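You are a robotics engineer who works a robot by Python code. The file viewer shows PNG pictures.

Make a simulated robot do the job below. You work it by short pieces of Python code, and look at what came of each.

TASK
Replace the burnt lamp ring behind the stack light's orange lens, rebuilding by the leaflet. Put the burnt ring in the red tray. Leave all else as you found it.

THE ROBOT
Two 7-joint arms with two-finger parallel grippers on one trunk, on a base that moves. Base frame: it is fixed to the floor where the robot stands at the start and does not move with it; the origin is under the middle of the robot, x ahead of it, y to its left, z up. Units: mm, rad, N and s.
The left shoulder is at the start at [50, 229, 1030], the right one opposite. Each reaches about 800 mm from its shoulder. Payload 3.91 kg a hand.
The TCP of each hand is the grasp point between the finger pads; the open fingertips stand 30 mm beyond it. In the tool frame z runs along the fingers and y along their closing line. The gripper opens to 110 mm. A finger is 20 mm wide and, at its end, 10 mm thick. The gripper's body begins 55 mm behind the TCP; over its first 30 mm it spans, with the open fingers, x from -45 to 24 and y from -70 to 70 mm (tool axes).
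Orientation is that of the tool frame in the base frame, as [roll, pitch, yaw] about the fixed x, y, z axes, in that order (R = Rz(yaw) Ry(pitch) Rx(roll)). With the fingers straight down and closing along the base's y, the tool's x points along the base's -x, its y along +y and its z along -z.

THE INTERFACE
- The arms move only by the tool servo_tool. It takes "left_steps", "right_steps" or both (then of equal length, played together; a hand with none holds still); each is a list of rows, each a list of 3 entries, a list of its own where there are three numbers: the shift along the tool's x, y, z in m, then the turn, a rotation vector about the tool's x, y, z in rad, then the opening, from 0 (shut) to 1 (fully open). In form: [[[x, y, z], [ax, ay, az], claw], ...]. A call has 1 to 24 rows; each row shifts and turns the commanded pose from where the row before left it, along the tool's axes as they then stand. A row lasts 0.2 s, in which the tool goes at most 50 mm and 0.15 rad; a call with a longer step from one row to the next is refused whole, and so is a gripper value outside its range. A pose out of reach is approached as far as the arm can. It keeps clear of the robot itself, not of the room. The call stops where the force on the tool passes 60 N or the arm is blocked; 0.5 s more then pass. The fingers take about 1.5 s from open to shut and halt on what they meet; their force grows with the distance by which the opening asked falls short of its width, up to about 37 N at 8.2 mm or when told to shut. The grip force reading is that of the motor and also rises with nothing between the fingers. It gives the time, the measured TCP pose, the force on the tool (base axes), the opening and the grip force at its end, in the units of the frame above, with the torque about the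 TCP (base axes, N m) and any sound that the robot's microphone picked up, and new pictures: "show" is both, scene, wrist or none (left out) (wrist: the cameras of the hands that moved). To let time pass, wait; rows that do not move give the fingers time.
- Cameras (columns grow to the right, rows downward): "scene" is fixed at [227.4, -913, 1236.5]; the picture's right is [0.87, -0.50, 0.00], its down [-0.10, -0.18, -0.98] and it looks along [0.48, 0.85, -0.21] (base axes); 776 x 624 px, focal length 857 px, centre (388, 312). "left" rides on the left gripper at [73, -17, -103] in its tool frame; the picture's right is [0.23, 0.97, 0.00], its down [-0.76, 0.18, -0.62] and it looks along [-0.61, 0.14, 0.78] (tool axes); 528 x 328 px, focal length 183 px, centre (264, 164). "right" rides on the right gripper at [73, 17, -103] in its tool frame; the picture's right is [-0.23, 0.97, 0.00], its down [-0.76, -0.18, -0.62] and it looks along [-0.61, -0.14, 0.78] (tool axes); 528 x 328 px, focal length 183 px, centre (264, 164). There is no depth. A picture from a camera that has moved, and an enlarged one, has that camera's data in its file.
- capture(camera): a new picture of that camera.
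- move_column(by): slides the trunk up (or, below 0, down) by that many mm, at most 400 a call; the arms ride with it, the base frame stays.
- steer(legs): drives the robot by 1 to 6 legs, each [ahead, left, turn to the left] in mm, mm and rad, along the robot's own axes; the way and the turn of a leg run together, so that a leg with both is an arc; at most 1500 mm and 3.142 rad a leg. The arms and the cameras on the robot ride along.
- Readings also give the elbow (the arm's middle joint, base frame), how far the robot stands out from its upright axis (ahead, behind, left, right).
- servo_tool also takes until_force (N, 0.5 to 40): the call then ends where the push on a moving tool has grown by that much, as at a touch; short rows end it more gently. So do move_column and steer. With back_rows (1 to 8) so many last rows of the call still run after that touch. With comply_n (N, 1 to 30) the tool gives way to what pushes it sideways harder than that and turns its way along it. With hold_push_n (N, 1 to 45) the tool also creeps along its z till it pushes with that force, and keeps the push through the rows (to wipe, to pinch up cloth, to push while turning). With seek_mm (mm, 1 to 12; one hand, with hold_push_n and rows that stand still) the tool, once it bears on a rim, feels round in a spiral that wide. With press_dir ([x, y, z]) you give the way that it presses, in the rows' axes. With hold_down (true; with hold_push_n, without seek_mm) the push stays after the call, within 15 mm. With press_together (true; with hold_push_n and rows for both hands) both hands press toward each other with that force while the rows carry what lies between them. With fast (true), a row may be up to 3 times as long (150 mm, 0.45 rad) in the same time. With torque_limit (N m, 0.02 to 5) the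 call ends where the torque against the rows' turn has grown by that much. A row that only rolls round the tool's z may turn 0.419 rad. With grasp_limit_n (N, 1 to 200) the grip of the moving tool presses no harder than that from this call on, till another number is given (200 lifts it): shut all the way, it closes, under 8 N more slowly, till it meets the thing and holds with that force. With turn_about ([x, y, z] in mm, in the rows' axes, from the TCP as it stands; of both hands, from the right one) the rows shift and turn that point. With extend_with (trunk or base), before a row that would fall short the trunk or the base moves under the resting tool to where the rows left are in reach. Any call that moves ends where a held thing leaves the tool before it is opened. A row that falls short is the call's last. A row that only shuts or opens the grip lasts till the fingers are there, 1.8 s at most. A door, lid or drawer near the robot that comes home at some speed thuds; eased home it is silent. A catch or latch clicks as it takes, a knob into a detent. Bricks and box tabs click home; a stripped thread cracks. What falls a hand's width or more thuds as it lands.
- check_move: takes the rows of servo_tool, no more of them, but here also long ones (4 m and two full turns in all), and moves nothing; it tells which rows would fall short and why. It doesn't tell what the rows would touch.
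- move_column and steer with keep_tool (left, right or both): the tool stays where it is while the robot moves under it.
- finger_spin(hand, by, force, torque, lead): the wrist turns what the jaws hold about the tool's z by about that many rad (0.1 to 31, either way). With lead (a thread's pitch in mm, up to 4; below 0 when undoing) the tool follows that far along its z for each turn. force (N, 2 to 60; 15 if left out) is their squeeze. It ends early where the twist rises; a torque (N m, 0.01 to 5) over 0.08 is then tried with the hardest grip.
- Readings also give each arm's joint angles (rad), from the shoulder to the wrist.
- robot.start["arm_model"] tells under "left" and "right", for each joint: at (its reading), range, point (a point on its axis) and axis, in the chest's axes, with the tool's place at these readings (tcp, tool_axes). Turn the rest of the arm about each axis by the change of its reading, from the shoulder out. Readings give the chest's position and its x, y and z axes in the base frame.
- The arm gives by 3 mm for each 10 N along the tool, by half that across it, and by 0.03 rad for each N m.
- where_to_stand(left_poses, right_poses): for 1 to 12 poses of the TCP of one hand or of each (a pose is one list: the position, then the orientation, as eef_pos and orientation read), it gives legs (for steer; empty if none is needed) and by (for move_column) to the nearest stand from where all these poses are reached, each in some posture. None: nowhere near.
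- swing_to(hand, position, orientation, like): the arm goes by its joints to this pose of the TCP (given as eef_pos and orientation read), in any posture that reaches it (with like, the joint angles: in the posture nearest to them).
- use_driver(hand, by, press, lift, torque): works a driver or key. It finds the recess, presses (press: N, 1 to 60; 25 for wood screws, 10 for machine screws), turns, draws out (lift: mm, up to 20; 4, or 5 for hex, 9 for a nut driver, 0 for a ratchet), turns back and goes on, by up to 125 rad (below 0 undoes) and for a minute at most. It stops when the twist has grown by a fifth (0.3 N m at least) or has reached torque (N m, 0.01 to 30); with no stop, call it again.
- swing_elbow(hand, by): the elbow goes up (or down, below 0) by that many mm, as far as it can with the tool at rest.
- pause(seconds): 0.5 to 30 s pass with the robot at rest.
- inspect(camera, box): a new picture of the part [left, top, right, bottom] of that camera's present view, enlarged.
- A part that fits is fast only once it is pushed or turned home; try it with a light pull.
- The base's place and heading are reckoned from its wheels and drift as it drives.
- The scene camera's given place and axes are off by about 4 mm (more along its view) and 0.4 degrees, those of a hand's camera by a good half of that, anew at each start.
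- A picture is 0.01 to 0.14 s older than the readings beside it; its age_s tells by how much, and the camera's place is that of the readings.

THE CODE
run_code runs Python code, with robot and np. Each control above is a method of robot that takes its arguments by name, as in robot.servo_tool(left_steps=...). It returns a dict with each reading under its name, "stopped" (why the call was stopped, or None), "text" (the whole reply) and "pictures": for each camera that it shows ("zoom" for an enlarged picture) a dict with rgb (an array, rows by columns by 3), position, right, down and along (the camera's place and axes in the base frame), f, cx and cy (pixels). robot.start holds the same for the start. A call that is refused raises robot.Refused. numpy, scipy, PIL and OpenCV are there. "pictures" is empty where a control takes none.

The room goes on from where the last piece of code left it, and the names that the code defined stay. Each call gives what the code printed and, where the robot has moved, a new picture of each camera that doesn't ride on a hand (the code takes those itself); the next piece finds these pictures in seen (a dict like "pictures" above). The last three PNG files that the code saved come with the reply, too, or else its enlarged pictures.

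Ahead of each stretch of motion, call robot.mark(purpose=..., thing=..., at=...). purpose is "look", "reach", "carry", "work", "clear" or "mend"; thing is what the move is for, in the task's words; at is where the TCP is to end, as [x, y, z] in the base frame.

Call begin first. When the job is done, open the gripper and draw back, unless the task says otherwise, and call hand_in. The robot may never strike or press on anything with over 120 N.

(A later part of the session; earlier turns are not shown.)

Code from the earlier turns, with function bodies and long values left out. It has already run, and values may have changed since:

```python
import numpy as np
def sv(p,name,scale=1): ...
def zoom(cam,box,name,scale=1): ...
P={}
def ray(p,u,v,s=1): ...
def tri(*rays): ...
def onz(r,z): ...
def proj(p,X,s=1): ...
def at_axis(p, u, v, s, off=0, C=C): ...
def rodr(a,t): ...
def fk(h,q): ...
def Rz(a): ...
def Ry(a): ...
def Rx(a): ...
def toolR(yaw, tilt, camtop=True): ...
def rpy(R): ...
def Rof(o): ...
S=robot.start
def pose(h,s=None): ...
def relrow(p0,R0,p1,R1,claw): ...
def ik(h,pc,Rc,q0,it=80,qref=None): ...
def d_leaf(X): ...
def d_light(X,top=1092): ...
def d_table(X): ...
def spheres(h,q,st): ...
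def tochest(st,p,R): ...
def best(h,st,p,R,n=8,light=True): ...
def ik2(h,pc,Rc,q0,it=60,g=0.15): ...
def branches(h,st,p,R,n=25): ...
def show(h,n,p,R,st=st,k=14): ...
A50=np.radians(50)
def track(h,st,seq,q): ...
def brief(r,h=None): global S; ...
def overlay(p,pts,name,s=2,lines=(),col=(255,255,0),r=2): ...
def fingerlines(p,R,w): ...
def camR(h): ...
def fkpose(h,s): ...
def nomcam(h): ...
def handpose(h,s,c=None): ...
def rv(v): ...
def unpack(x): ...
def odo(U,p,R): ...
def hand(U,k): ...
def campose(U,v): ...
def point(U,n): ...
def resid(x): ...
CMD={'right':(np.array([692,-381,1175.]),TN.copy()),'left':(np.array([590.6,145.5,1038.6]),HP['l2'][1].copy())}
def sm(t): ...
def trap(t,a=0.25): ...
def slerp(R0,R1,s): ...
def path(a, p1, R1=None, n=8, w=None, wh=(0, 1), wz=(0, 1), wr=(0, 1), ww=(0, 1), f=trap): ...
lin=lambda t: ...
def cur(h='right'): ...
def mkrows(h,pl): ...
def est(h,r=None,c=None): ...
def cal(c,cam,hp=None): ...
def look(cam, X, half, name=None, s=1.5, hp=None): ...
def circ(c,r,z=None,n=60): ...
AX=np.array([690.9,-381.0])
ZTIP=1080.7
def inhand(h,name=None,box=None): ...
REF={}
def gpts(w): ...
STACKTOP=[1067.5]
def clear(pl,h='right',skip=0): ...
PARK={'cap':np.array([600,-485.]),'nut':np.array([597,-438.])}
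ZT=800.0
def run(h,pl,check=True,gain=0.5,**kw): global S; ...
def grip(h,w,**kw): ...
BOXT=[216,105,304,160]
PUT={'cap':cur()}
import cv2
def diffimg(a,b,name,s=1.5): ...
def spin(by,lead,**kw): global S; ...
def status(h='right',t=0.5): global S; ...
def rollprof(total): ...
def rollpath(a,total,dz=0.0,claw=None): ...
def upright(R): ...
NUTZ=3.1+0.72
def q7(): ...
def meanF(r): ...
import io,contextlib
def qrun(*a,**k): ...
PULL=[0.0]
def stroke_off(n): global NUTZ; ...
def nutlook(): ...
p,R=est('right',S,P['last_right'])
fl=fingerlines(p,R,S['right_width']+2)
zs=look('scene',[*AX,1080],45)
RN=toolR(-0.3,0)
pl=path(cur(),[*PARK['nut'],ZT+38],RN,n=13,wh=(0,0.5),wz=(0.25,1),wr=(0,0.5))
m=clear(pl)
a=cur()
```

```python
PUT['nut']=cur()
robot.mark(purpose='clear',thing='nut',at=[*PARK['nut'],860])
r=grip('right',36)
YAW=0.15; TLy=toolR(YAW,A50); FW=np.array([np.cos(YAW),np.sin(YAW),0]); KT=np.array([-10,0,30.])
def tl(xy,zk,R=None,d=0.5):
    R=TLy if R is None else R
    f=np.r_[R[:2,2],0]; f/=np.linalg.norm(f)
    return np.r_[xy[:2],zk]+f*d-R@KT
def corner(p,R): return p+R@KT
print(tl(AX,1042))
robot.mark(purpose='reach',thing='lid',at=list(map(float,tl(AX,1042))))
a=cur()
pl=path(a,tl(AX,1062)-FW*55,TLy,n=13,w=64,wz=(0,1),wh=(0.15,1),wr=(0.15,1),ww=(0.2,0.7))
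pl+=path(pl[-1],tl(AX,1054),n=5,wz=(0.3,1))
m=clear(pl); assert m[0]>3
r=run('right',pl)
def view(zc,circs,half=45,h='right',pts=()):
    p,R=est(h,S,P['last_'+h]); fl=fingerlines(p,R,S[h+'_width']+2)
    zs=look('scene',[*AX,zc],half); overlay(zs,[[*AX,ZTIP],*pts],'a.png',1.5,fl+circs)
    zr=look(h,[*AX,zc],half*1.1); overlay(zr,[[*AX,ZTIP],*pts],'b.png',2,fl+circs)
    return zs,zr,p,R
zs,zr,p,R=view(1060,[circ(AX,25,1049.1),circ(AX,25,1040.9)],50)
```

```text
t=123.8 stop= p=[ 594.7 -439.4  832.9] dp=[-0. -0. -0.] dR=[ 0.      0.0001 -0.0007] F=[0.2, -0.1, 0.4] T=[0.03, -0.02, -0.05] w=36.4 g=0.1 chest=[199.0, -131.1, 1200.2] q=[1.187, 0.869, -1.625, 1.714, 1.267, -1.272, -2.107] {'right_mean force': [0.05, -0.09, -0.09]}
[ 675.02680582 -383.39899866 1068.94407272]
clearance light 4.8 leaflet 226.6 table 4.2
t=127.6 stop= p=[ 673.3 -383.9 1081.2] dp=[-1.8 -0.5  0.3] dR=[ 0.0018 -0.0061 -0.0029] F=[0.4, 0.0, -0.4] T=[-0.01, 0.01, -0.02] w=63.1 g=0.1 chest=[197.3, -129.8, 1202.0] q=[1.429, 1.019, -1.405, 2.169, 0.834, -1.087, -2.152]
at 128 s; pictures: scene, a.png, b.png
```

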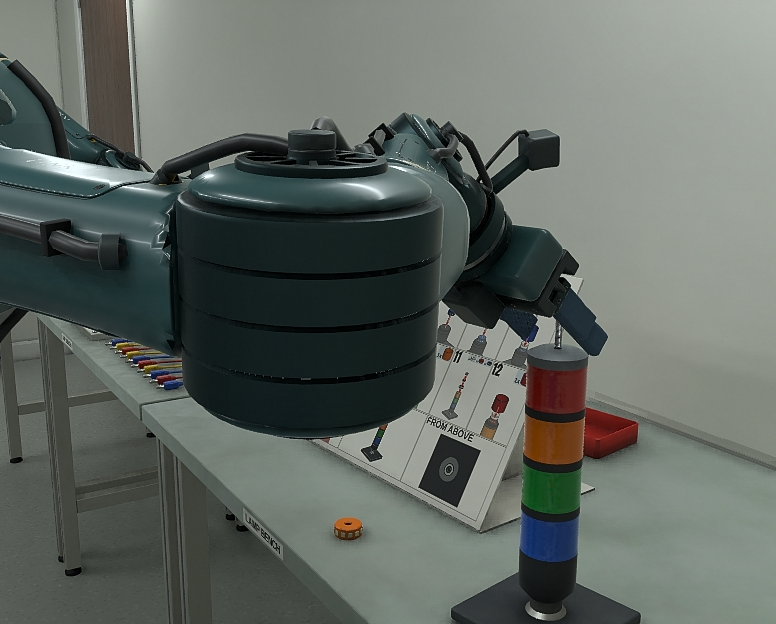

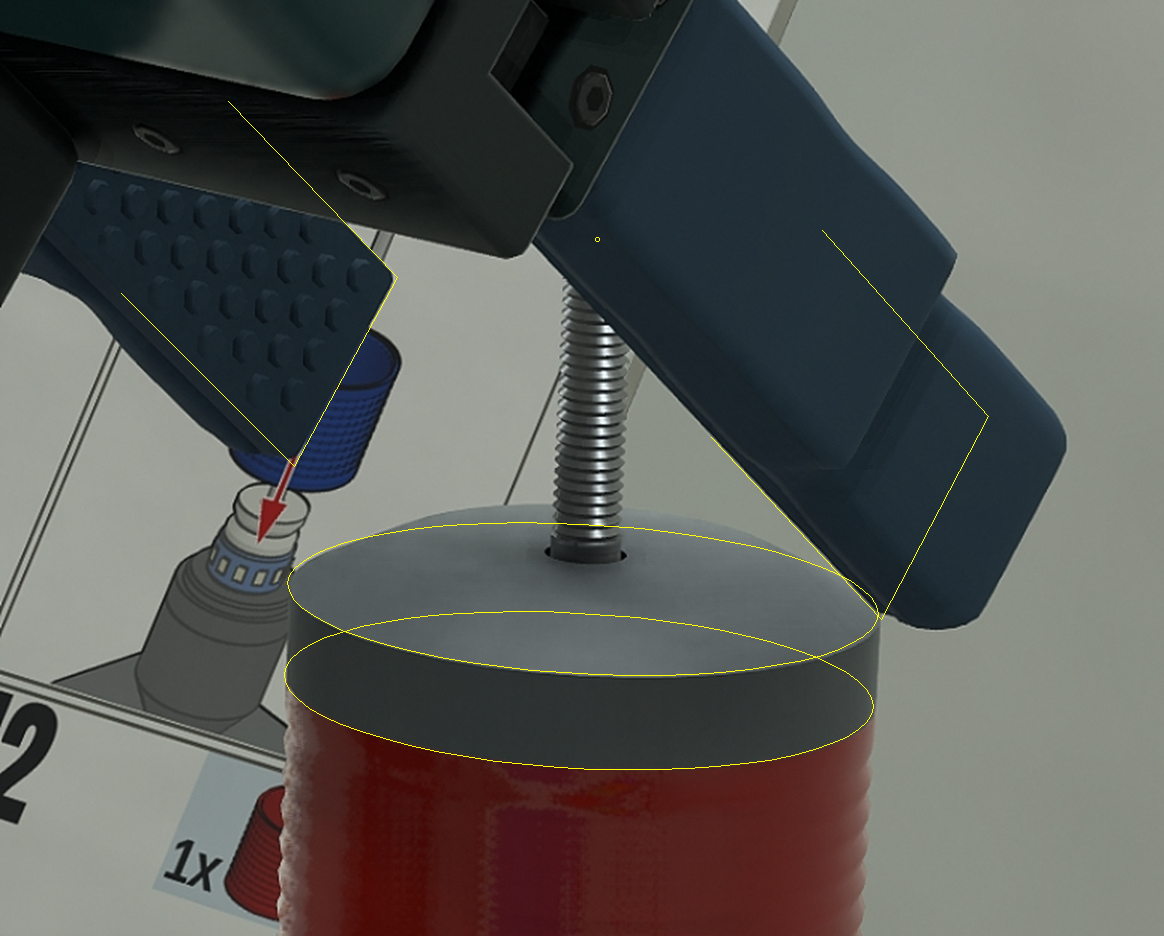

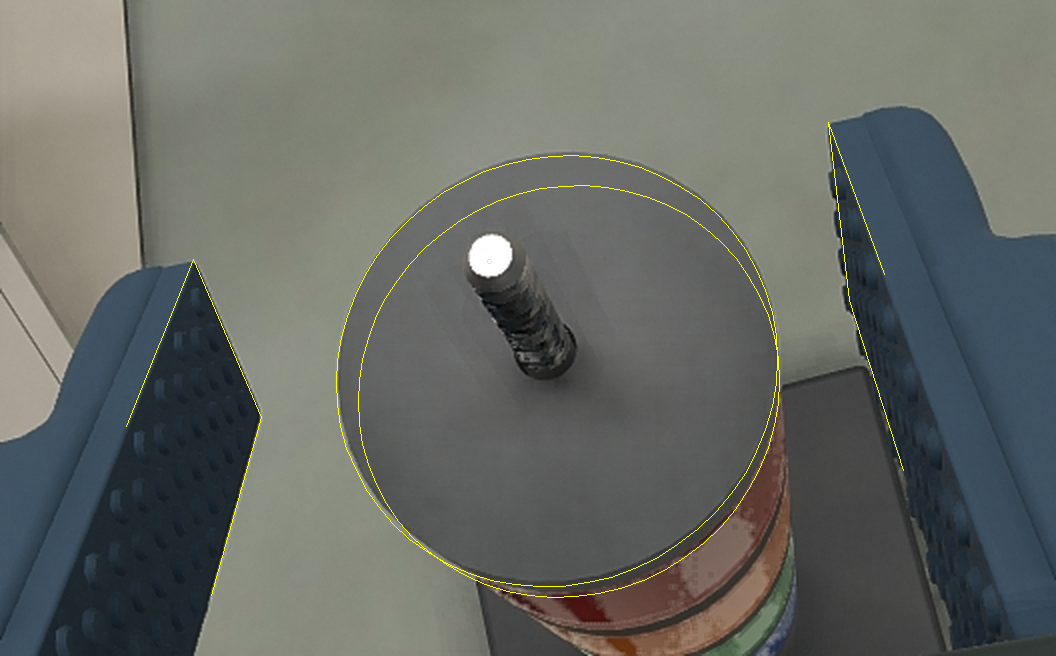

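```python
def findtip(z,rad=2.0,dbg=False):
    g=np.asarray(z['rgb']).astype(np.float32).mean(2); T=np.r_[AX,ZTIP]
    c0=proj(z,T); pts=proj(z,circ(T,rad,n=48))-c0; rp=np.linalg.norm(pts,axis=1).mean()
    gs=cv2.GaussianBlur(g,(0,0),0.8); W=int(rp*2.2); best=None
    us,vs=np.meshgrid(np.arange(-W,W+.1,0.5),np.arange(-W,W+.1,0.5))
    def samp(k):
        U_=(us[...,None]+c0[0]-0.5+k*pts[:,0]).astype(np.float32); V_=(vs[...,None]+c0[1]-0.5+k*pts[:,1]).astype(np.float32)
        return cv2.remap(gs,U_.reshape(len(us),-1),V_.reshape(len(us),-1),cv2.INTER_LINEAR).reshape(U_.shape)
    d=samp(0.82)-samp(1.15); sc=np.sign(d)*np.sqrt(np.abs(d)); sc=sc.mean(-1)
    i=np.unravel_index(np.argmax(sc),sc.shape)
    return c0+[us[i],vs[i]],float(sc[i])
def fix(h='right',name=None,apply=True):
    p,R=est(h,S,P['last_'+h])
    z=look(h,[*AX,ZTIP],28,hp=(p,R)); uv,sc=findtip(z)
    o,d=ray(z,*uv); X=o+d*(ZTIP-o[2])/d[2]; e=np.r_[AX,ZTIP]-X
    if name: overlay(z,[X],name,1.5,[circ(X,2.0)],col=(255,0,0))
    print('tip score %.1f est err'%sc,e.round(2),'hand',(p+e).round(2),'cmd',CMD[h][0].round(2))
    if apply and sc>2: CMD[h]=(np.r_[(p+e)[:2],CMD[h][0][2]],CMD[h][1])
    return p+e,R
fix(name='c.png')
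r=run('right',path(cur(),tl(AX,1042),TLy,n=4,w=60,wh=(0,0.7),wr=(0,0.7)))
p,R=fix(name='c.png'); print('corner',corner(p,R).round(2),'target',tl(AX,1042).round(2))
zs,zr,p,R=view(1052,[circ(AX,25,1049.1),circ(AX,25,1040.9)],50)
```

```text
tip score 12.7 est err [-0.5   0.05  0.  ] hand [ 672.75 -383.88 1081.21] cmd [ 674.14 -383.66 1081.08]
t=129.1 stop= p=[ 675.6 -383.1 1069.6] dp=[0.6 0.3 0.7] dR=[ 0.0016 -0.0073 -0.0028] F=[0.1, 0.0, 0.7] T=[0.01, -0.04, 0.01] w=60.1 g=0.1 chest=[197.2, -129.8, 1202.0] q=[1.401, 1.014, -1.415, 2.161, 0.796, -1.068, -2.142] 
tip score 12.8 est err [-0.61 -0.6   0.  ] hand [ 674.98 -383.72 1069.64] cmd [ 675.31 -383.26 1069.29]
corner [ 691.55 -381.25 1042.83] target [ 675.03 -383.4  1068.94]
at 129 s; pictures: scene, c.png, a.png, b.png
```

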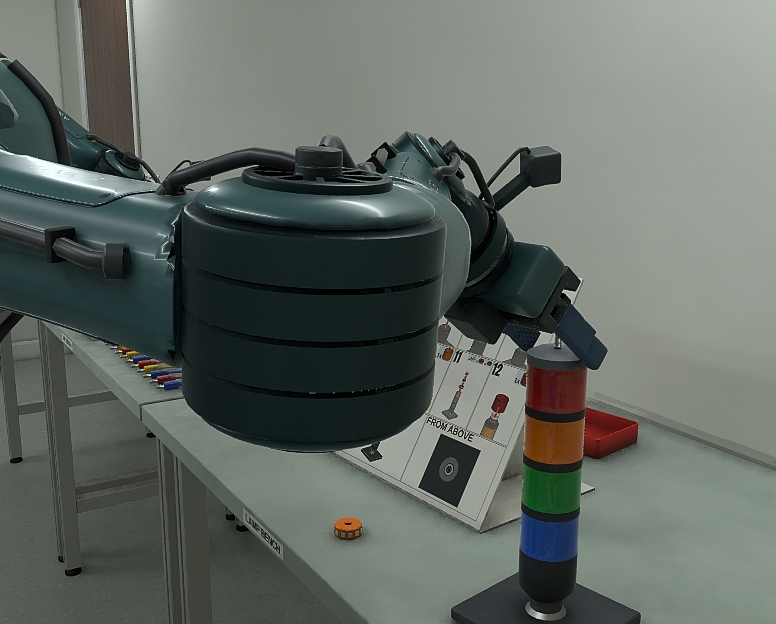

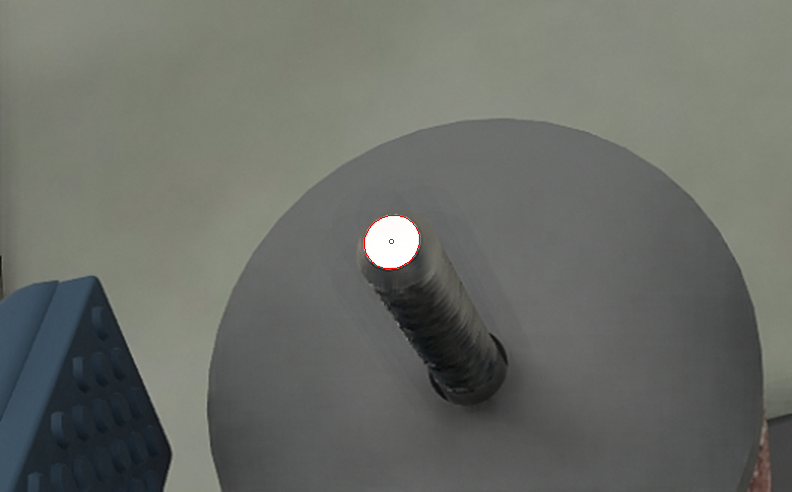

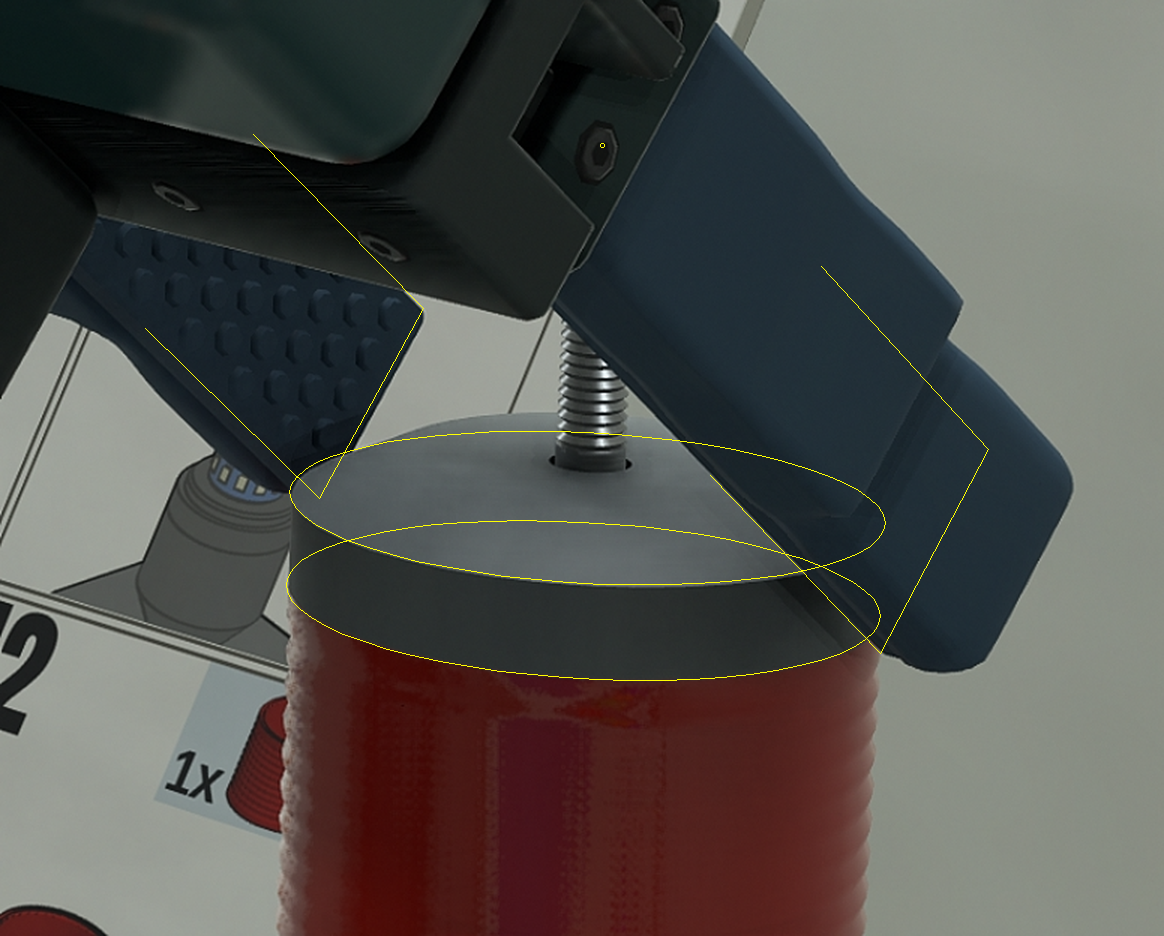

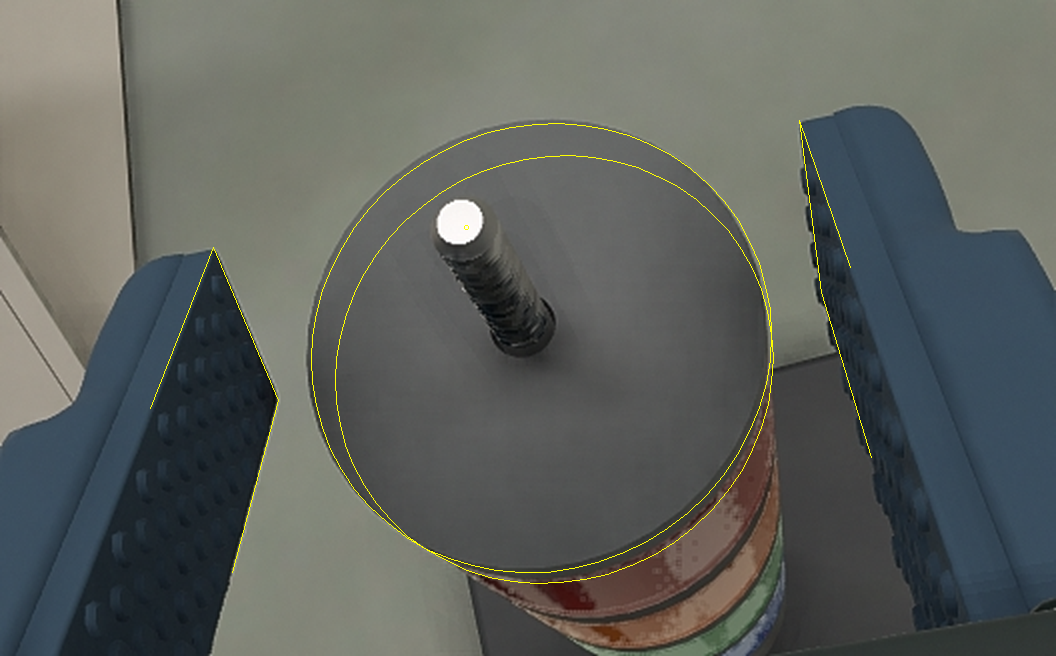

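```python
BOXL=[196,90,336,177]
GR={}
def take(name,w,zbot,h='right',extra=10,lift=True):
    # close, then lift till the part's bottom is over the rod's tip
    r=grip(h,w); p,R=fix(h,apply=False)
    REF[name+'0']=inhand(h,None,BOXL)
    GR[name]=dict(p=p,R=R,cmd=cur(h),zbot=zbot,w=w)
    if not lift: return
    dz=ZTIP+extra-zbot; a=cur(h)
    r=run(h,path(a,a[0]+[0,0,dz],n=max(6,int(dz/7.5)+1)),gain=0.3)
    REF[name]=inhand(h,'b.png',BOXL)
    p,R=est(h,S,P['last_'+h])
    zs=look('scene',[*AX,1070],70); overlay(zs,[[*AX,ZTIP]],'a.png',1.5,fingerlines(p,R,S[h+'_width']+2))
    return zs
robot.mark(purpose='carry',thing='lid',at=list(map(float,tl(AX,1096))))
zs=take('lid',44.5,1036)
```

```text
t=129.6 stop= p=[ 675.7 -383.1 1069.8] dp=[0.7 0.6 0.5] dR=[ 0.0003 -0.005  -0.0017] F=[0.2, 0.1, 0.7] T=[-0.01, -0.02, -0.01] w=48.9 g=17.5 chest=[197.2, -129.8, 1202.0] q=[1.401, 1.014, -1.415, 2.161, 0.794, -1.068, -2.142] {'right_mean force': [-0.29, -0.44, 0.25]}
tip score 12.7 est err [-0.72 -0.61  0.  ] hand [ 674.95 -383.74 1069.78] cmd [ 675.32 -383.43 1069.54]
t=131.7 stop= p=[ 675.7 -383.7 1125.1] dp=[ 0.4 -0.3  0.9] dR=[ 0.0008 -0.0016 -0.0004] F=[1.2, -0.2, -0.2] T=[0.02, 0.03, -0.02] w=48.9 g=17.8 chest=[197.3, -129.8, 1202.0] q=[1.513, 1.004, -1.347, 2.15, 0.962, -1.155, -2.206]
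at 132 s; pictures: scene, b.png, a.png
```

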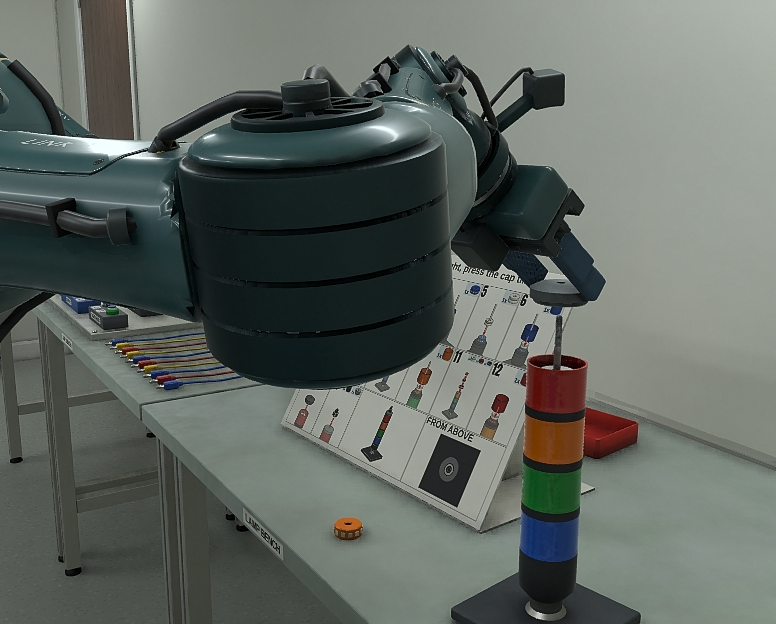

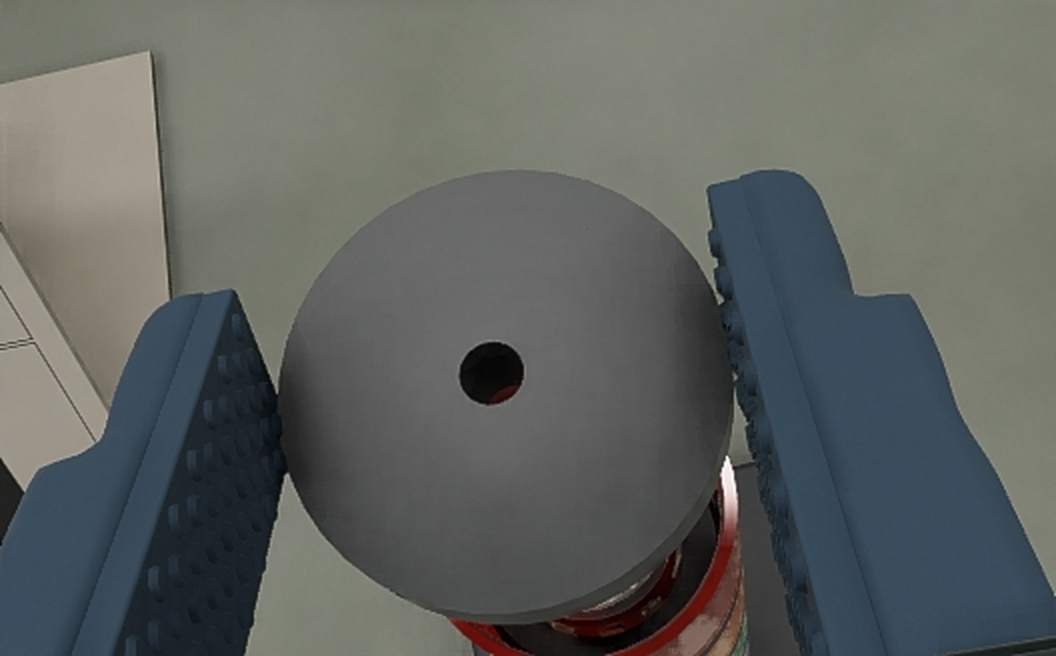

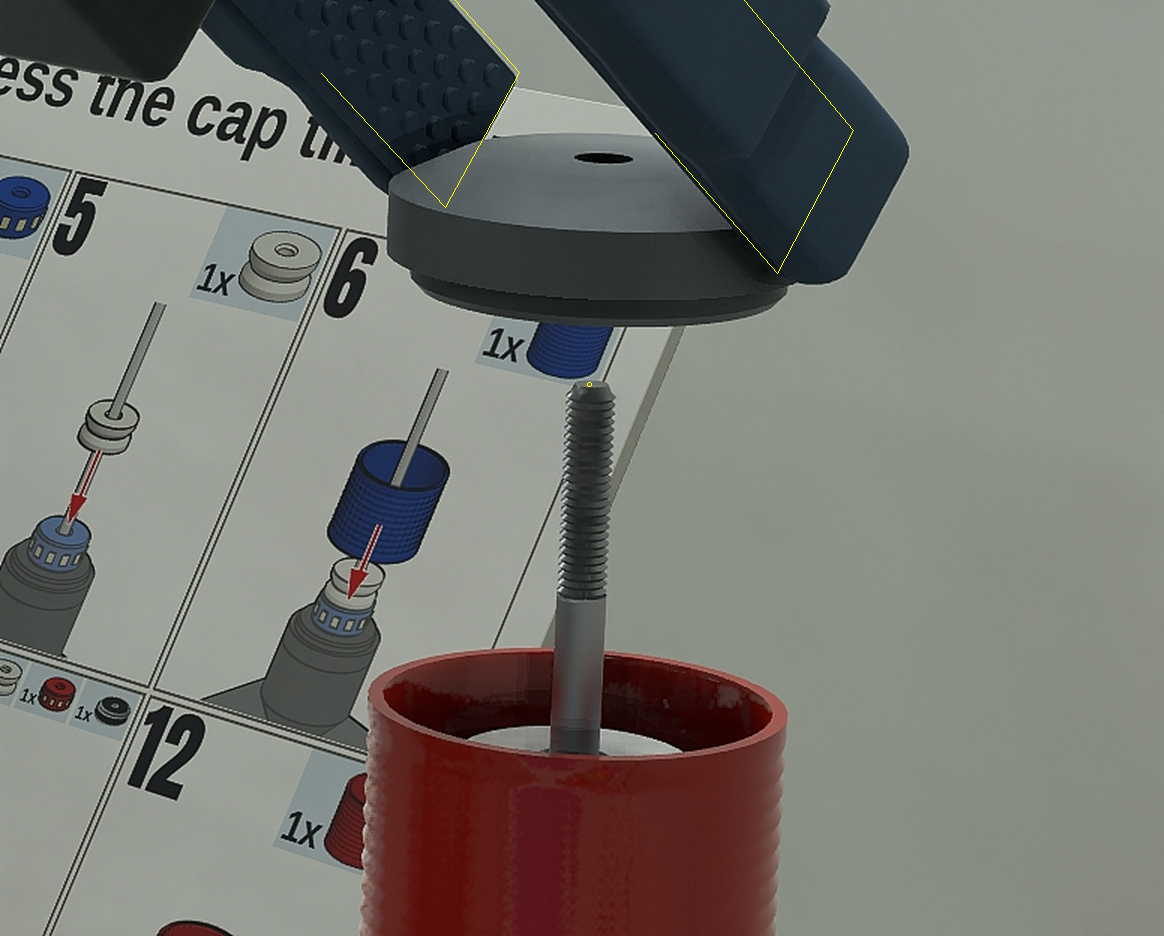

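```python
HELD={'right':None,'left':None}
PARKED={}   # name -> (xy, radius, height)
PARKED['spare']=(np.array([617.6,-143.2]),15.8,12); PARKED['cap']=(PUT['cap'][0][:2],7.5,15); PARKED['nut']=(PUT['nut'][0][:2],13,14)
def setheld(h,name,rad,ht):
    g=GR[name]; X=np.vstack([circ(AX,rad,g['zbot'],24),circ(AX,rad,g['zbot']+ht,24)])
    HELD[h]=(X-g['p'])@g['R']
def clear(pl,h='right',skip=0,ignore=()):
    m=dict(light=1e9,leaf=1e9,table=1e9,parts=1e9); prev=cur(h)
    for k,cu in enumerate(pl):
        if k>=skip:
          for s in (0.33,0.66,1):
            p=prev[0]+(cu[0]-prev[0])*s; R=slerp(prev[1],cu[1],s); w=(prev[2]+(cu[2]-prev[2])*s)*110
            G=gpts(max(w,S[h+'_width'] if HELD[h] is not None else 0))
            if HELD[h] is not None: G=np.vstack([G,HELD[h]])
            X=p+G@R.T
            rr=np.linalg.norm(X[:,:2]-AX,axis=1)
            dl=np.minimum(np.hypot(np.maximum(0,rr-STACKR[0]),np.maximum(0,X[:,2]-STACKTOP[0])),np.hypot(np.maximum(0,rr-3),np.maximum(0,X[:,2]-ZTIP)))
            dl=np.minimum(dl,np.hypot(np.maximum(0,rr-25),np.maximum(0,X[:,2]-STACKLOW[0])))
            Q=(X-np.r_[AX,0])@Rz(0.211); dl=np.minimum(dl,np.linalg.norm(np.maximum(0,np.c_[np.abs(Q[:,:2])-60,Q[:,2]-812]),axis=1))
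            m['light']=min(m['light'],dl.min()); m['leaf']=min(m['leaf'],d_leaf(X+[0,0,5]).min()); m['table']=min(m['table'],(X[:,2]-ZT).min())
            for n,(xy,ra,ht) in PARKED.items():
                if n in ignore: continue
                m['parts']=min(m['parts'],np.hypot(np.maximum(0,np.linalg.norm(X[:,:2]-xy,axis=1)-ra),np.maximum(0,X[:,2]-ZT-ht)).min())
        prev=cu
    print('clearance',{k:round(float(v),1) for k,v in m.items()}); return m
STACKR=[25]; STACKLOW=[1041]; STACKTOP[0]=1041
def park(name,xy,rad,ht,wopen,h='right',n=13):
    g=GR[name]; setheld(h,name,rad,ht); PARK[name]=np.array(xy,float)
    tgt=g['p']+np.r_[PARK[name]-AX,ZT-g['zbot']]
    robot.mark(purpose='carry',thing=THING[name],at=list(map(float,tgt)))
    pl=path(cur(h),tgt+[0,0,4],TLy,n=n,wh=(0,0.55),wz=(0.2,1))
    m=clear(pl,h); assert min(m['light'],m['leaf'],m['parts'])>5
    r=run(h,pl); assert r['stopped'] is None
    a=cur(h); r=run(h,path(a,a[0]-[0,0,8],n=5,f=lin),until_force=2.5)
    print('touch z error',round(CMD[h][0][2]-tgt[2],1))
    assert r['stopped'] and abs(CMD[h][0][2]-tgt[2])<3
    REF[name+'T']=inhand(h,None,BOXL)
    robot.mark(purpose='clear',thing=THING[name],at=list(map(float,tgt+[0,0,50])))
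    a=cur(h); r=grip(h,wopen); PUT[name]=(0.5*(a[0]+CMD[h][0]),a[1],a[2]); HELD[h]=None
    REF[name+'R']=inhand(h,'c.png',BOXL)
    PARKED[name]=(PARK[name],rad,ht)
def torod(name,zk,w,above=14,h='right',d=0.5):
    robot.mark(purpose='reach',thing=THING[name],at=list(map(float,tl(AX,zk,d=d))))
    # up and back from the bench, across, then in along the approach direction
    pre=tl(AX,zk+above,d=d)-FW*50
    a=cur(h); n=12
    pl=path(a,pre,TLy,n=n,w=w,wz=(0,0.85),wh=(0.2,1),ww=(0.3,0.8))
    k=path(pl[-1],tl(AX,zk+above*0.6,d=d),n=5)
    pl+=k
    m=clear(pl,h,skip=1); assert m['light']>2.5 and m['leaf']>5 and m['parts']>2.5
    r=run(h,pl); assert r['stopped'] is None
    return fix(h)
THING=dict(lid='lid',rlens='red lens',sp1='spacer',rring='red lamp ring',div='divider',olens='orange lens',sp2='spacer',burnt='burnt ring',new='new lamp ring',nut='nut',cap='cap')
GR['lid']['zbot']=1037.0
park('lid',(700,-258),25,16,62)
torod('rlens',1016,64)
zs,zr,p,R=view(1030,[circ(AX,25,1040.9),circ(AX,25,1005)],55)
```

```text
clearance {'light': 11.0, 'leaf': 44.8, 'table': 3.6, 'parts': 55.8}
t=134.6 stop= p=[ 683.2 -260.7  837.8] dp=[-0.8  0.1  1. ] dR=[0.0004 0.0021 0.0029] F=[0.4, -0.3, -0.3] T=[0.0, 0.02, 0.01] w=48.9 g=17.4 chest=[198.5, -130.9, 1199.4] q=[1.018, 0.539, -1.698, 1.777, 0.091, -0.988, -1.695] 
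t=136.2 stop=stopped in row 5 (right hand): the force on the tool changed by as much as was asked; the  p=[ 683.7 -261.5  832.2] dp=[ 0.  -0.8  2.9] dR=[-0.0002  0.0011  0.0009] F=[0.7, 0.4, 0.2] T=[0.01, -0.06, 0.02] w=48.9 g=17.6 chest=[198.5, -130.9, 1199.4] q=[1.007, 0.536, -1.7, 1.765, 0.08, -0.981, -1.689] 
touch z error -0.6
t=136.7 stop= p=[ 683.6 -261.5  832.1] dp=[-0.  -0.1 -0. ] dR=[-0.      0.0001 -0.0001] F=[0.0, 0.2, 0.5] T=[-0.01, 0.02, 0.0] w=62.1 g=0.1 chest=[198.5, -130.9, 1199.4] q=[1.007, 0.536, -1.7, 1.765, 0.08, -0.981, -1.689] {'right_mean force': [0.04, -0.03, 0.36]}
clearance {'light': 0.0, 'leaf': 52.3, 'table': 15.9, 'parts': 5.0}
Traceback (most recent call last):
  File "code40", line 57, in <module>
    torod('rlens',1016,64)
    ~~~~~^^^^^^^^^^^^^^^^^
  File "code40", line 51, in torod
    m=clear(pl,h,skip=1); assert m['light']>2.5 and m['leaf']>5 and m['parts']>2.5
                                 ^^^^^^^^^^^^^^^^^^^^^^^^^^^^^^^^^^^^^^^^^^^^^^^^^
AssertionError
at 137 s; pictures: scene, c.png
```

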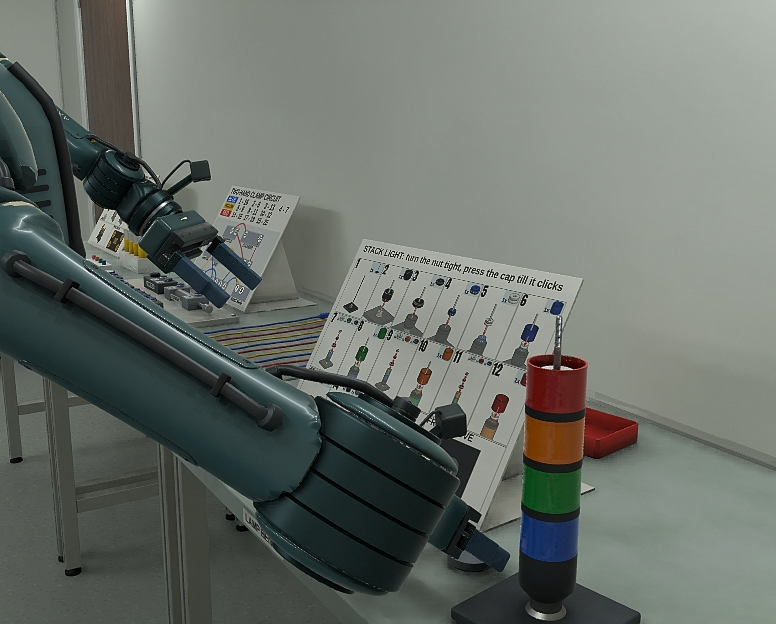

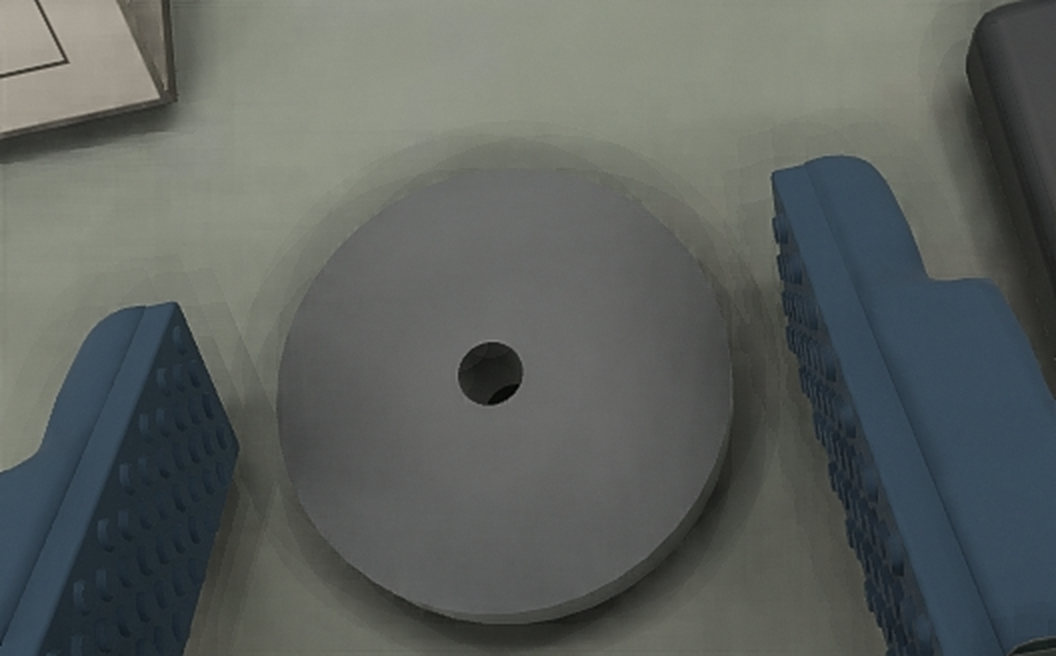

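```python
def fillet(ctrl,rads):
    ctrl=[np.asarray(c,float) for c in ctrl]; out=[ctrl[0]]
    for i in range(1,len(ctrl)-1):
        A,B,Cc=ctrl[i-1],ctrl[i],ctrl[i+1]; ra=rads[i-1]; ra=ra if isinstance(ra,tuple) else (ra,ra)
        la,lc=np.linalg.norm(A-B),np.linalg.norm(Cc-B)
        a=B+(A-B)/la*min(ra[0],la*(1 if i==1 else .5)); c=B+(Cc-B)/lc*min(ra[1],lc*(1 if i==len(ctrl)-2 else .5))
        for t in np.linspace(0,1,20): out.append((1-t)**2*a+2*t*(1-t)*B+t*t*c)
    out.append(ctrl[-1]); out=np.array(out)
    s=np.r_[0,np.cumsum(np.linalg.norm(np.diff(out,axis=0),axis=1))]
    return out,s
def curve(a,ctrl,rads,R1=None,w=None,vmax=42,acc=9,slow0=(0,0),slow1=(0,0),wr=(0,1),ww=(0.2,0.7)):
    X,s=fillet([a[0]]+list(ctrl),rads); L=s[-1]; g=np.linspace(0,L,600)[1:-1]
    v=np.minimum(vmax,np.minimum(np.sqrt(2*acc*g),np.sqrt(2*acc*0.7*(L-g))))
    if slow0[0]: v=np.minimum(v,np.sqrt(slow0[1]**2+2*acc*np.maximum(0,g-slow0[0])))
    if slow1[0]: v=np.minimum(v,np.sqrt(slow1[1]**2+2*acc*np.maximum(0,L-g-slow1[0])))
    T=np.r_[0,np.cumsum((g[1]-g[0])/v)]; gg=np.linspace(0,L,len(T)); n=int(np.ceil(T[-1]))
    R1=a[1] if R1 is None else R1; c1=a[2] if w is None else w/110; out=[]
    for i in range(1,n+1):
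        si=np.interp(T[-1]*i/n,T,gg); t=i/n
        out.append((np.array([np.interp(si,s,X[:,k]) for k in range(3)]),slerp(a[1],R1,float(trap((t-wr[0])/(wr[1]-wr[0]),0.15))),a[2]+(c1-a[2])*float(np.clip((t-ww[0])/(ww[1]-ww[0]),0,1))))
    return out
UP=np.array([0,0,1.])
def torod(name,zk,w,above=8,h='right',d=0.5,rise=60):
    robot.mark(purpose='reach',thing=THING[name],at=list(map(float,tl(AX,zk,d=d))))
    a=cur(h); Q=tl(AX,zk+above,d=d)
    pl=curve(a,[a[0]+UP*rise,Q-FW*95+UP*10,Q],[(rise-22,70),(70,50)],TLy,w,slow1=(25,12))
    print(len(pl),'rows'); m=clear(pl,h,skip=1); assert m['light']>2.5 and m['leaf']>5 and m['parts']>2.5
    r=run(h,pl); assert r['stopped'] is None
    return fix(h)
torod('rlens',1016,64)
r=run('right',path(cur(),tl(AX,1016),TLy,n=3,w=60,wh=(0,0.7),wr=(0,0.7)))
p,R=fix(); print('corner',corner(p,R).round(2))
zs,zr,p,R=view(1030,[circ(AX,25,1040.9),circ(AX,25,1005)],55)
```

```text
14 rows
clearance {'light': 2.2, 'leaf': 52.6, 'table': 16.4, 'parts': 5.0}
Traceback (most recent call last):
  File "code41", line 31, in <module>
    torod('rlens',1016,64)
    ~~~~~^^^^^^^^^^^^^^^^^
  File "code41", line 28, in torod
    print(len(pl),'rows'); m=clear(pl,h,skip=1); assert m['light']>2.5 and m['leaf']>5 and m['parts']>2.5
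                                                        ^^^^^^^^^^^^^^^^^^^^^^^^^^^^^^^^^^^^^^^^^^^^^^^^^
AssertionError
at 137 s; pictures: none, as the robot has not moved
```

```python
def torod(name,zk,w,above=8,h='right',d=0.5,rise=60):
    robot.mark(purpose='reach',thing=THING[name],at=list(map(float,tl(AX,zk,d=d))))
    a=cur(h); Q=tl(AX,zk+above,d=d)
    pl=curve(a,[a[0]+UP*rise,Q-FW*105+UP*6,Q],[(rise-22,70),(70,40)],TLy,w,slow1=(35,14))
    print(len(pl),'rows'); m=clear(pl,h,skip=1); assert m['light']>5 and m['leaf']>5 and m['parts']>2.5
    r=run(h,pl); assert r['stopped'] is None
    return fix(h)
torod('rlens',1016,68)
r=run('right',path(cur(),tl(AX,1016),TLy,n=3,w=60,wh=(0,0.7),wr=(0,0.7)))
p,R=fix(); print('corner',corner(p,R).round(2))
zs,zr,p,R=view(1030,[circ(AX,25,1040.9),circ(AX,25,1005)],55)
```

```text
15 rows
clearance {'light': 4.7, 'leaf': 52.3, 'table': 15.7, 'parts': 5.0}
Traceback (most recent call last):
  File "code42", line 9, in <module>
    torod('rlens',1016,68)
    ~~~~~^^^^^^^^^^^^^^^^^
  File "code42", line 6, in torod
    print(len(pl),'rows'); m=clear(pl,h,skip=1); assert m['light']>5 and m['leaf']>5 and m['parts']>2.5
                                                        ^^^^^^^^^^^^^^^^^^^^^^^^^^^^^^^^^^^^^^^^^^^^^^^
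AssertionError
at 137 s; pictures: none, as the robot has not moved
```

```python
a=cur(); Q=tl(AX,1024)
pl=curve(a,[a[0]+UP*60,Q-FW*105+UP*6,Q],[(38,70),(70,40)],TLy,68,slow1=(35,14))
for p,R,c in pl:
    G=gpts(c*110); X=p+G@R.T; rr=np.linalg.norm(X[:,:2]-AX,axis=1)
    dl=np.hypot(np.maximum(0,rr-25),np.maximum(0,X[:,2]-1041)); i=dl.argmin(); print(p.round(),dl[i].round(1),G[i].round())
```

```text
[ 684. -262.  839.] 31.4 [ 24.  65. -55.]
[ 684. -262.  853.] 31.4 [ 24.  65. -55.]
[ 681. -265.  876.] 29.8 [ 24.  65. -55.]
[ 672. -276.  903.] 26.1 [ 24.  65. -55.]
[ 656. -296.  933.] 19.0 [11. 48.  2.]
[ 637. -318.  960.] 6.0 [11. 42. 30.]
[ 618. -341.  988.] 11.4 [11. 43. 30.]
[ 600. -364. 1015.] 32.4 [11. 33. 30.]
[ 589. -386. 1042.] 49.9 [11. 33. 30.]
[ 610. -393. 1055.] 37.0 [11. 34. 30.]
[ 632. -390. 1053.] 20.1 [11. 34. 30.]
[ 646. -388. 1053.] 12.1 [11. 34. 30.]
[ 660. -386. 1052.] 9.0 [11. 34. 30.]
[ 670. -384. 1051.] 9.4 [-11.  34.  30.]
[ 675. -383. 1051.] 9.0 [-11. -34.  30.]
at 137 s; pictures: none, as the robot has not moved
```

```python
LAT=np.array([-FW[1],FW[0],0])
def torod(name,zk,w,above=8,h='right',d=0.5,rise=50):
    robot.mark(purpose='reach',thing=THING[name],at=list(map(float,tl(AX,zk,d=d))))
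    a=cur(h); Q=tl(AX,zk+above,d=d); B=Q-FW*85+UP*4; D=B-a[0]
    dl=D@LAT; M=B-LAT*np.sign(dl)*min(80,abs(dl)*0.62)-UP*D[2]*0.35
    pl=curve(a,[a[0]+UP*rise,M,B,Q],[(rise-22,60),(60,60),(50,35)],TLy,w,slow1=(30,14))
    print(len(pl),'rows'); m=clear(pl,h,skip=1); assert m['light']>5 and m['leaf']>5 and m['parts']>2.5
    r=run(h,pl); assert r['stopped'] is None
    return fix(h)
torod('rlens',1016,68)
r=run('right',path(cur(),tl(AX,1016),TLy,n=3,w=60,wh=(0,0.7),wr=(0,0.7)))
p,R=fix(); print('corner',corner(p,R).round(2))
zs,zr,p,R=view(1030,[circ(AX,25,1040.9),circ(AX,25,1005)],55)
```

```text
15 rows
clearance {'light': 9.0, 'leaf': 52.2, 'table': 15.5, 'parts': 5.0}
t=140.0 stop= p=[ 675.5 -383.4 1051.7] dp=[ 0.5 -0.   0.7] dR=[ 0.0021  0.0015 -0.0047] F=[-0.5, 1.1, 0.3] T=[-0.02, 0.01, -0.04] w=66.9 g=0.1 chest=[198.6, -130.9, 1199.4] q=[1.419, 1.012, -1.487, 2.155, 0.759, -1.035, -2.101] 
tip score 12.1 est err [-1.04  0.48  0.  ] hand [ 674.46 -382.95 1051.65] cmd [ 675.26 -383.41 1051.3 ]
t=141.0 stop= p=[ 676.2 -383.8 1042.3] dp=[ 1.1 -0.4 -0.6] dR=[ 0.0004  0.0019 -0.0047] F=[-0.7, -0.1, -0.3] T=[-0.05, -0.05, 0.03] w=59.4 g=0.0 chest=[198.6, -130.9, 1199.4] q=[1.396, 1.012, -1.497, 2.15, 0.728, -1.019, -2.093] 
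tip score 10.5 est err [-1.33  0.03  0.  ] hand [ 674.83 -383.77 1042.3 ] cmd [ 675.59 -383.6  1042.62]
corner [ 691.15 -381.37 1015.33]
at 141 s; pictures: scene, a.png, b.png
```

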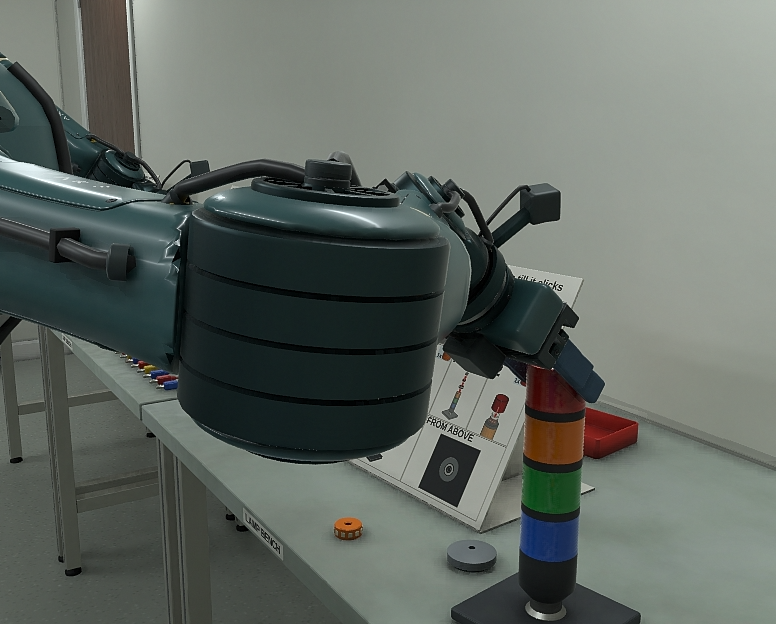

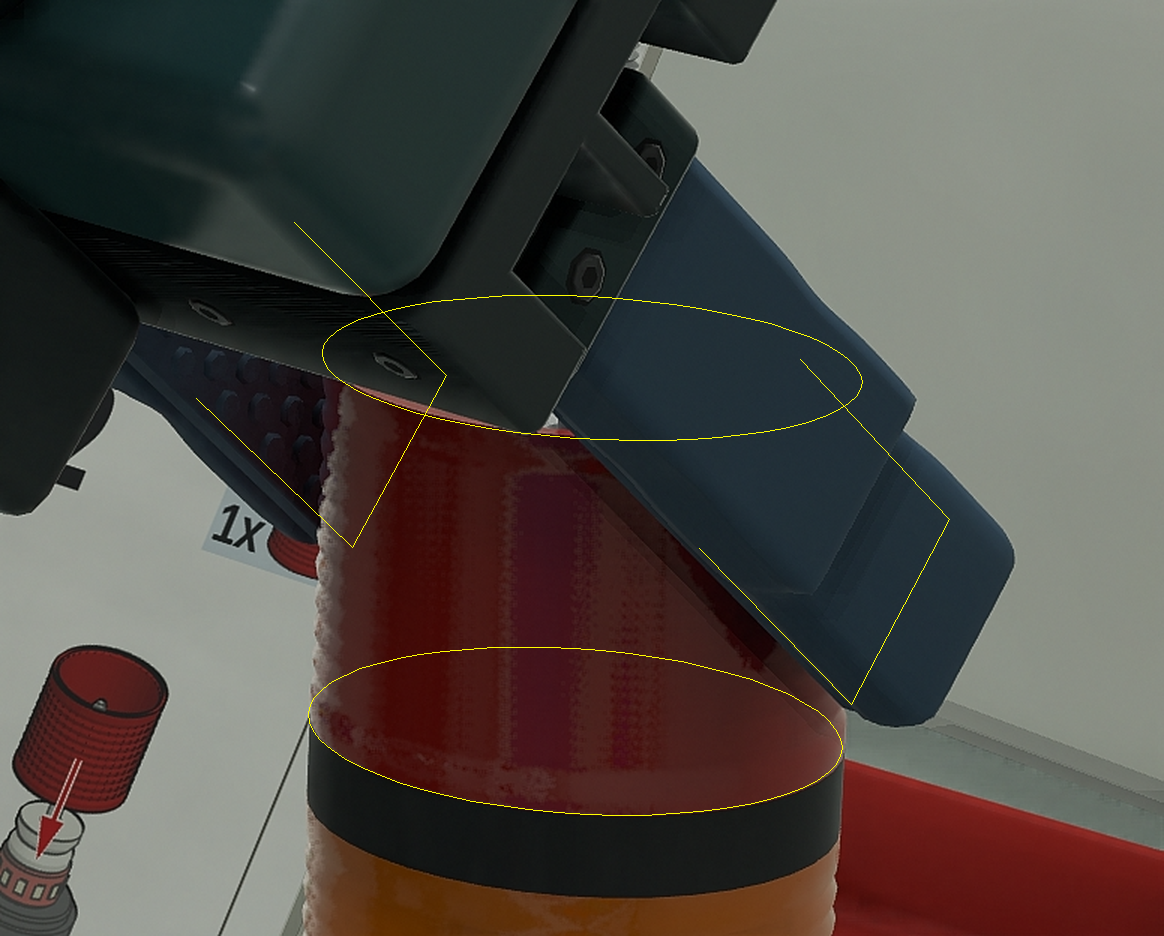

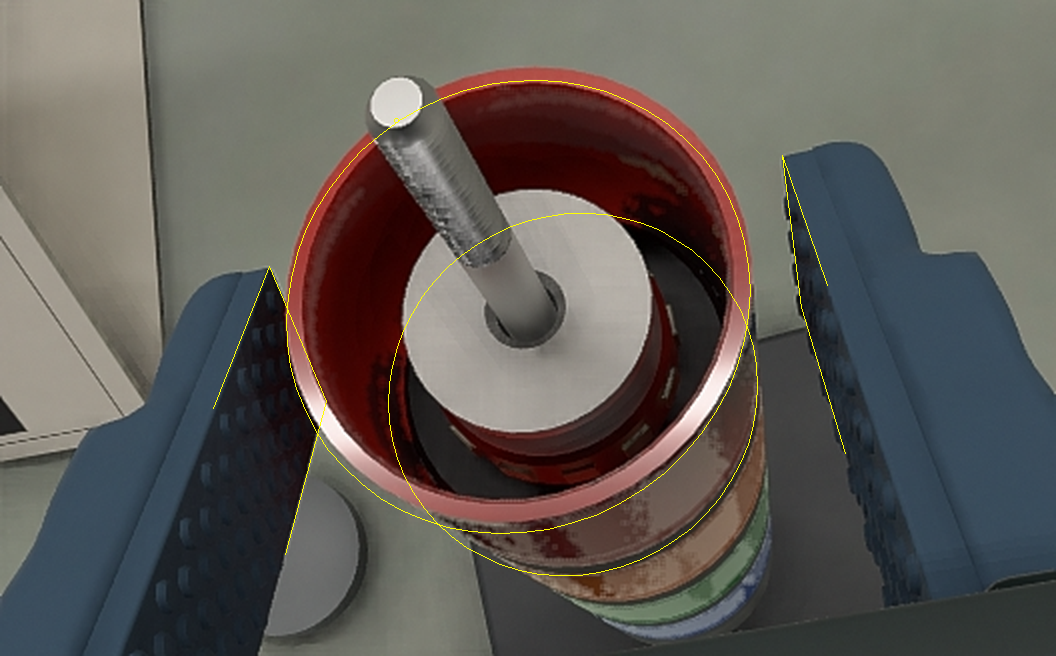

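```python
robot.mark(purpose='carry',thing='red lens',at=list(map(float,tl(AX,1102))))
zs=take('rlens',45.5,1004.9)
zs=look('scene',[*AX,1022],45); overlay(zs,[],'c.png',1.5,[circ(AX,25,1004.9),circ(AX,15,1020.9),circ(AX,14,1036.9)])
P['tier']=zs
```

```text
t=141.8 stop= p=[ 676.  -383.2 1042.6] dp=[ 1.1  0.5 -0. ] dR=[ 0.0013  0.001  -0.002 ] F=[0.5, -0.1, -0.3] T=[0.0, 0.03, -0.01] w=49.1 g=14.4 chest=[198.5, -130.9, 1199.4] q=[1.398, 1.012, -1.496, 2.15, 0.731, -1.019, -2.094] {'right_mean force': [0.04, 0.14, 0.18]}
tip score 11.0 est err [-0.83 -0.24  0.  ] hand [ 675.15 -383.48 1042.58] cmd [ 675.4  -383.51 1042.6 ]
t=144.4 stop= p=[ 675.7 -383.5 1128.1] dp=[ 0.3  0.  -0.3] dR=[ 0.0011  0.0005 -0.0023] F=[0.6, -0.7, 0.3] T=[-0.01, 0.0, -0.03] w=49.1 g=14.4 chest=[197.1, -131.2, 1197.3] q=[1.616, 1.004, -1.433, 2.138, 1.009, -1.138, -2.19]
at 144 s; pictures: scene, b.png, a.png, c.png
```

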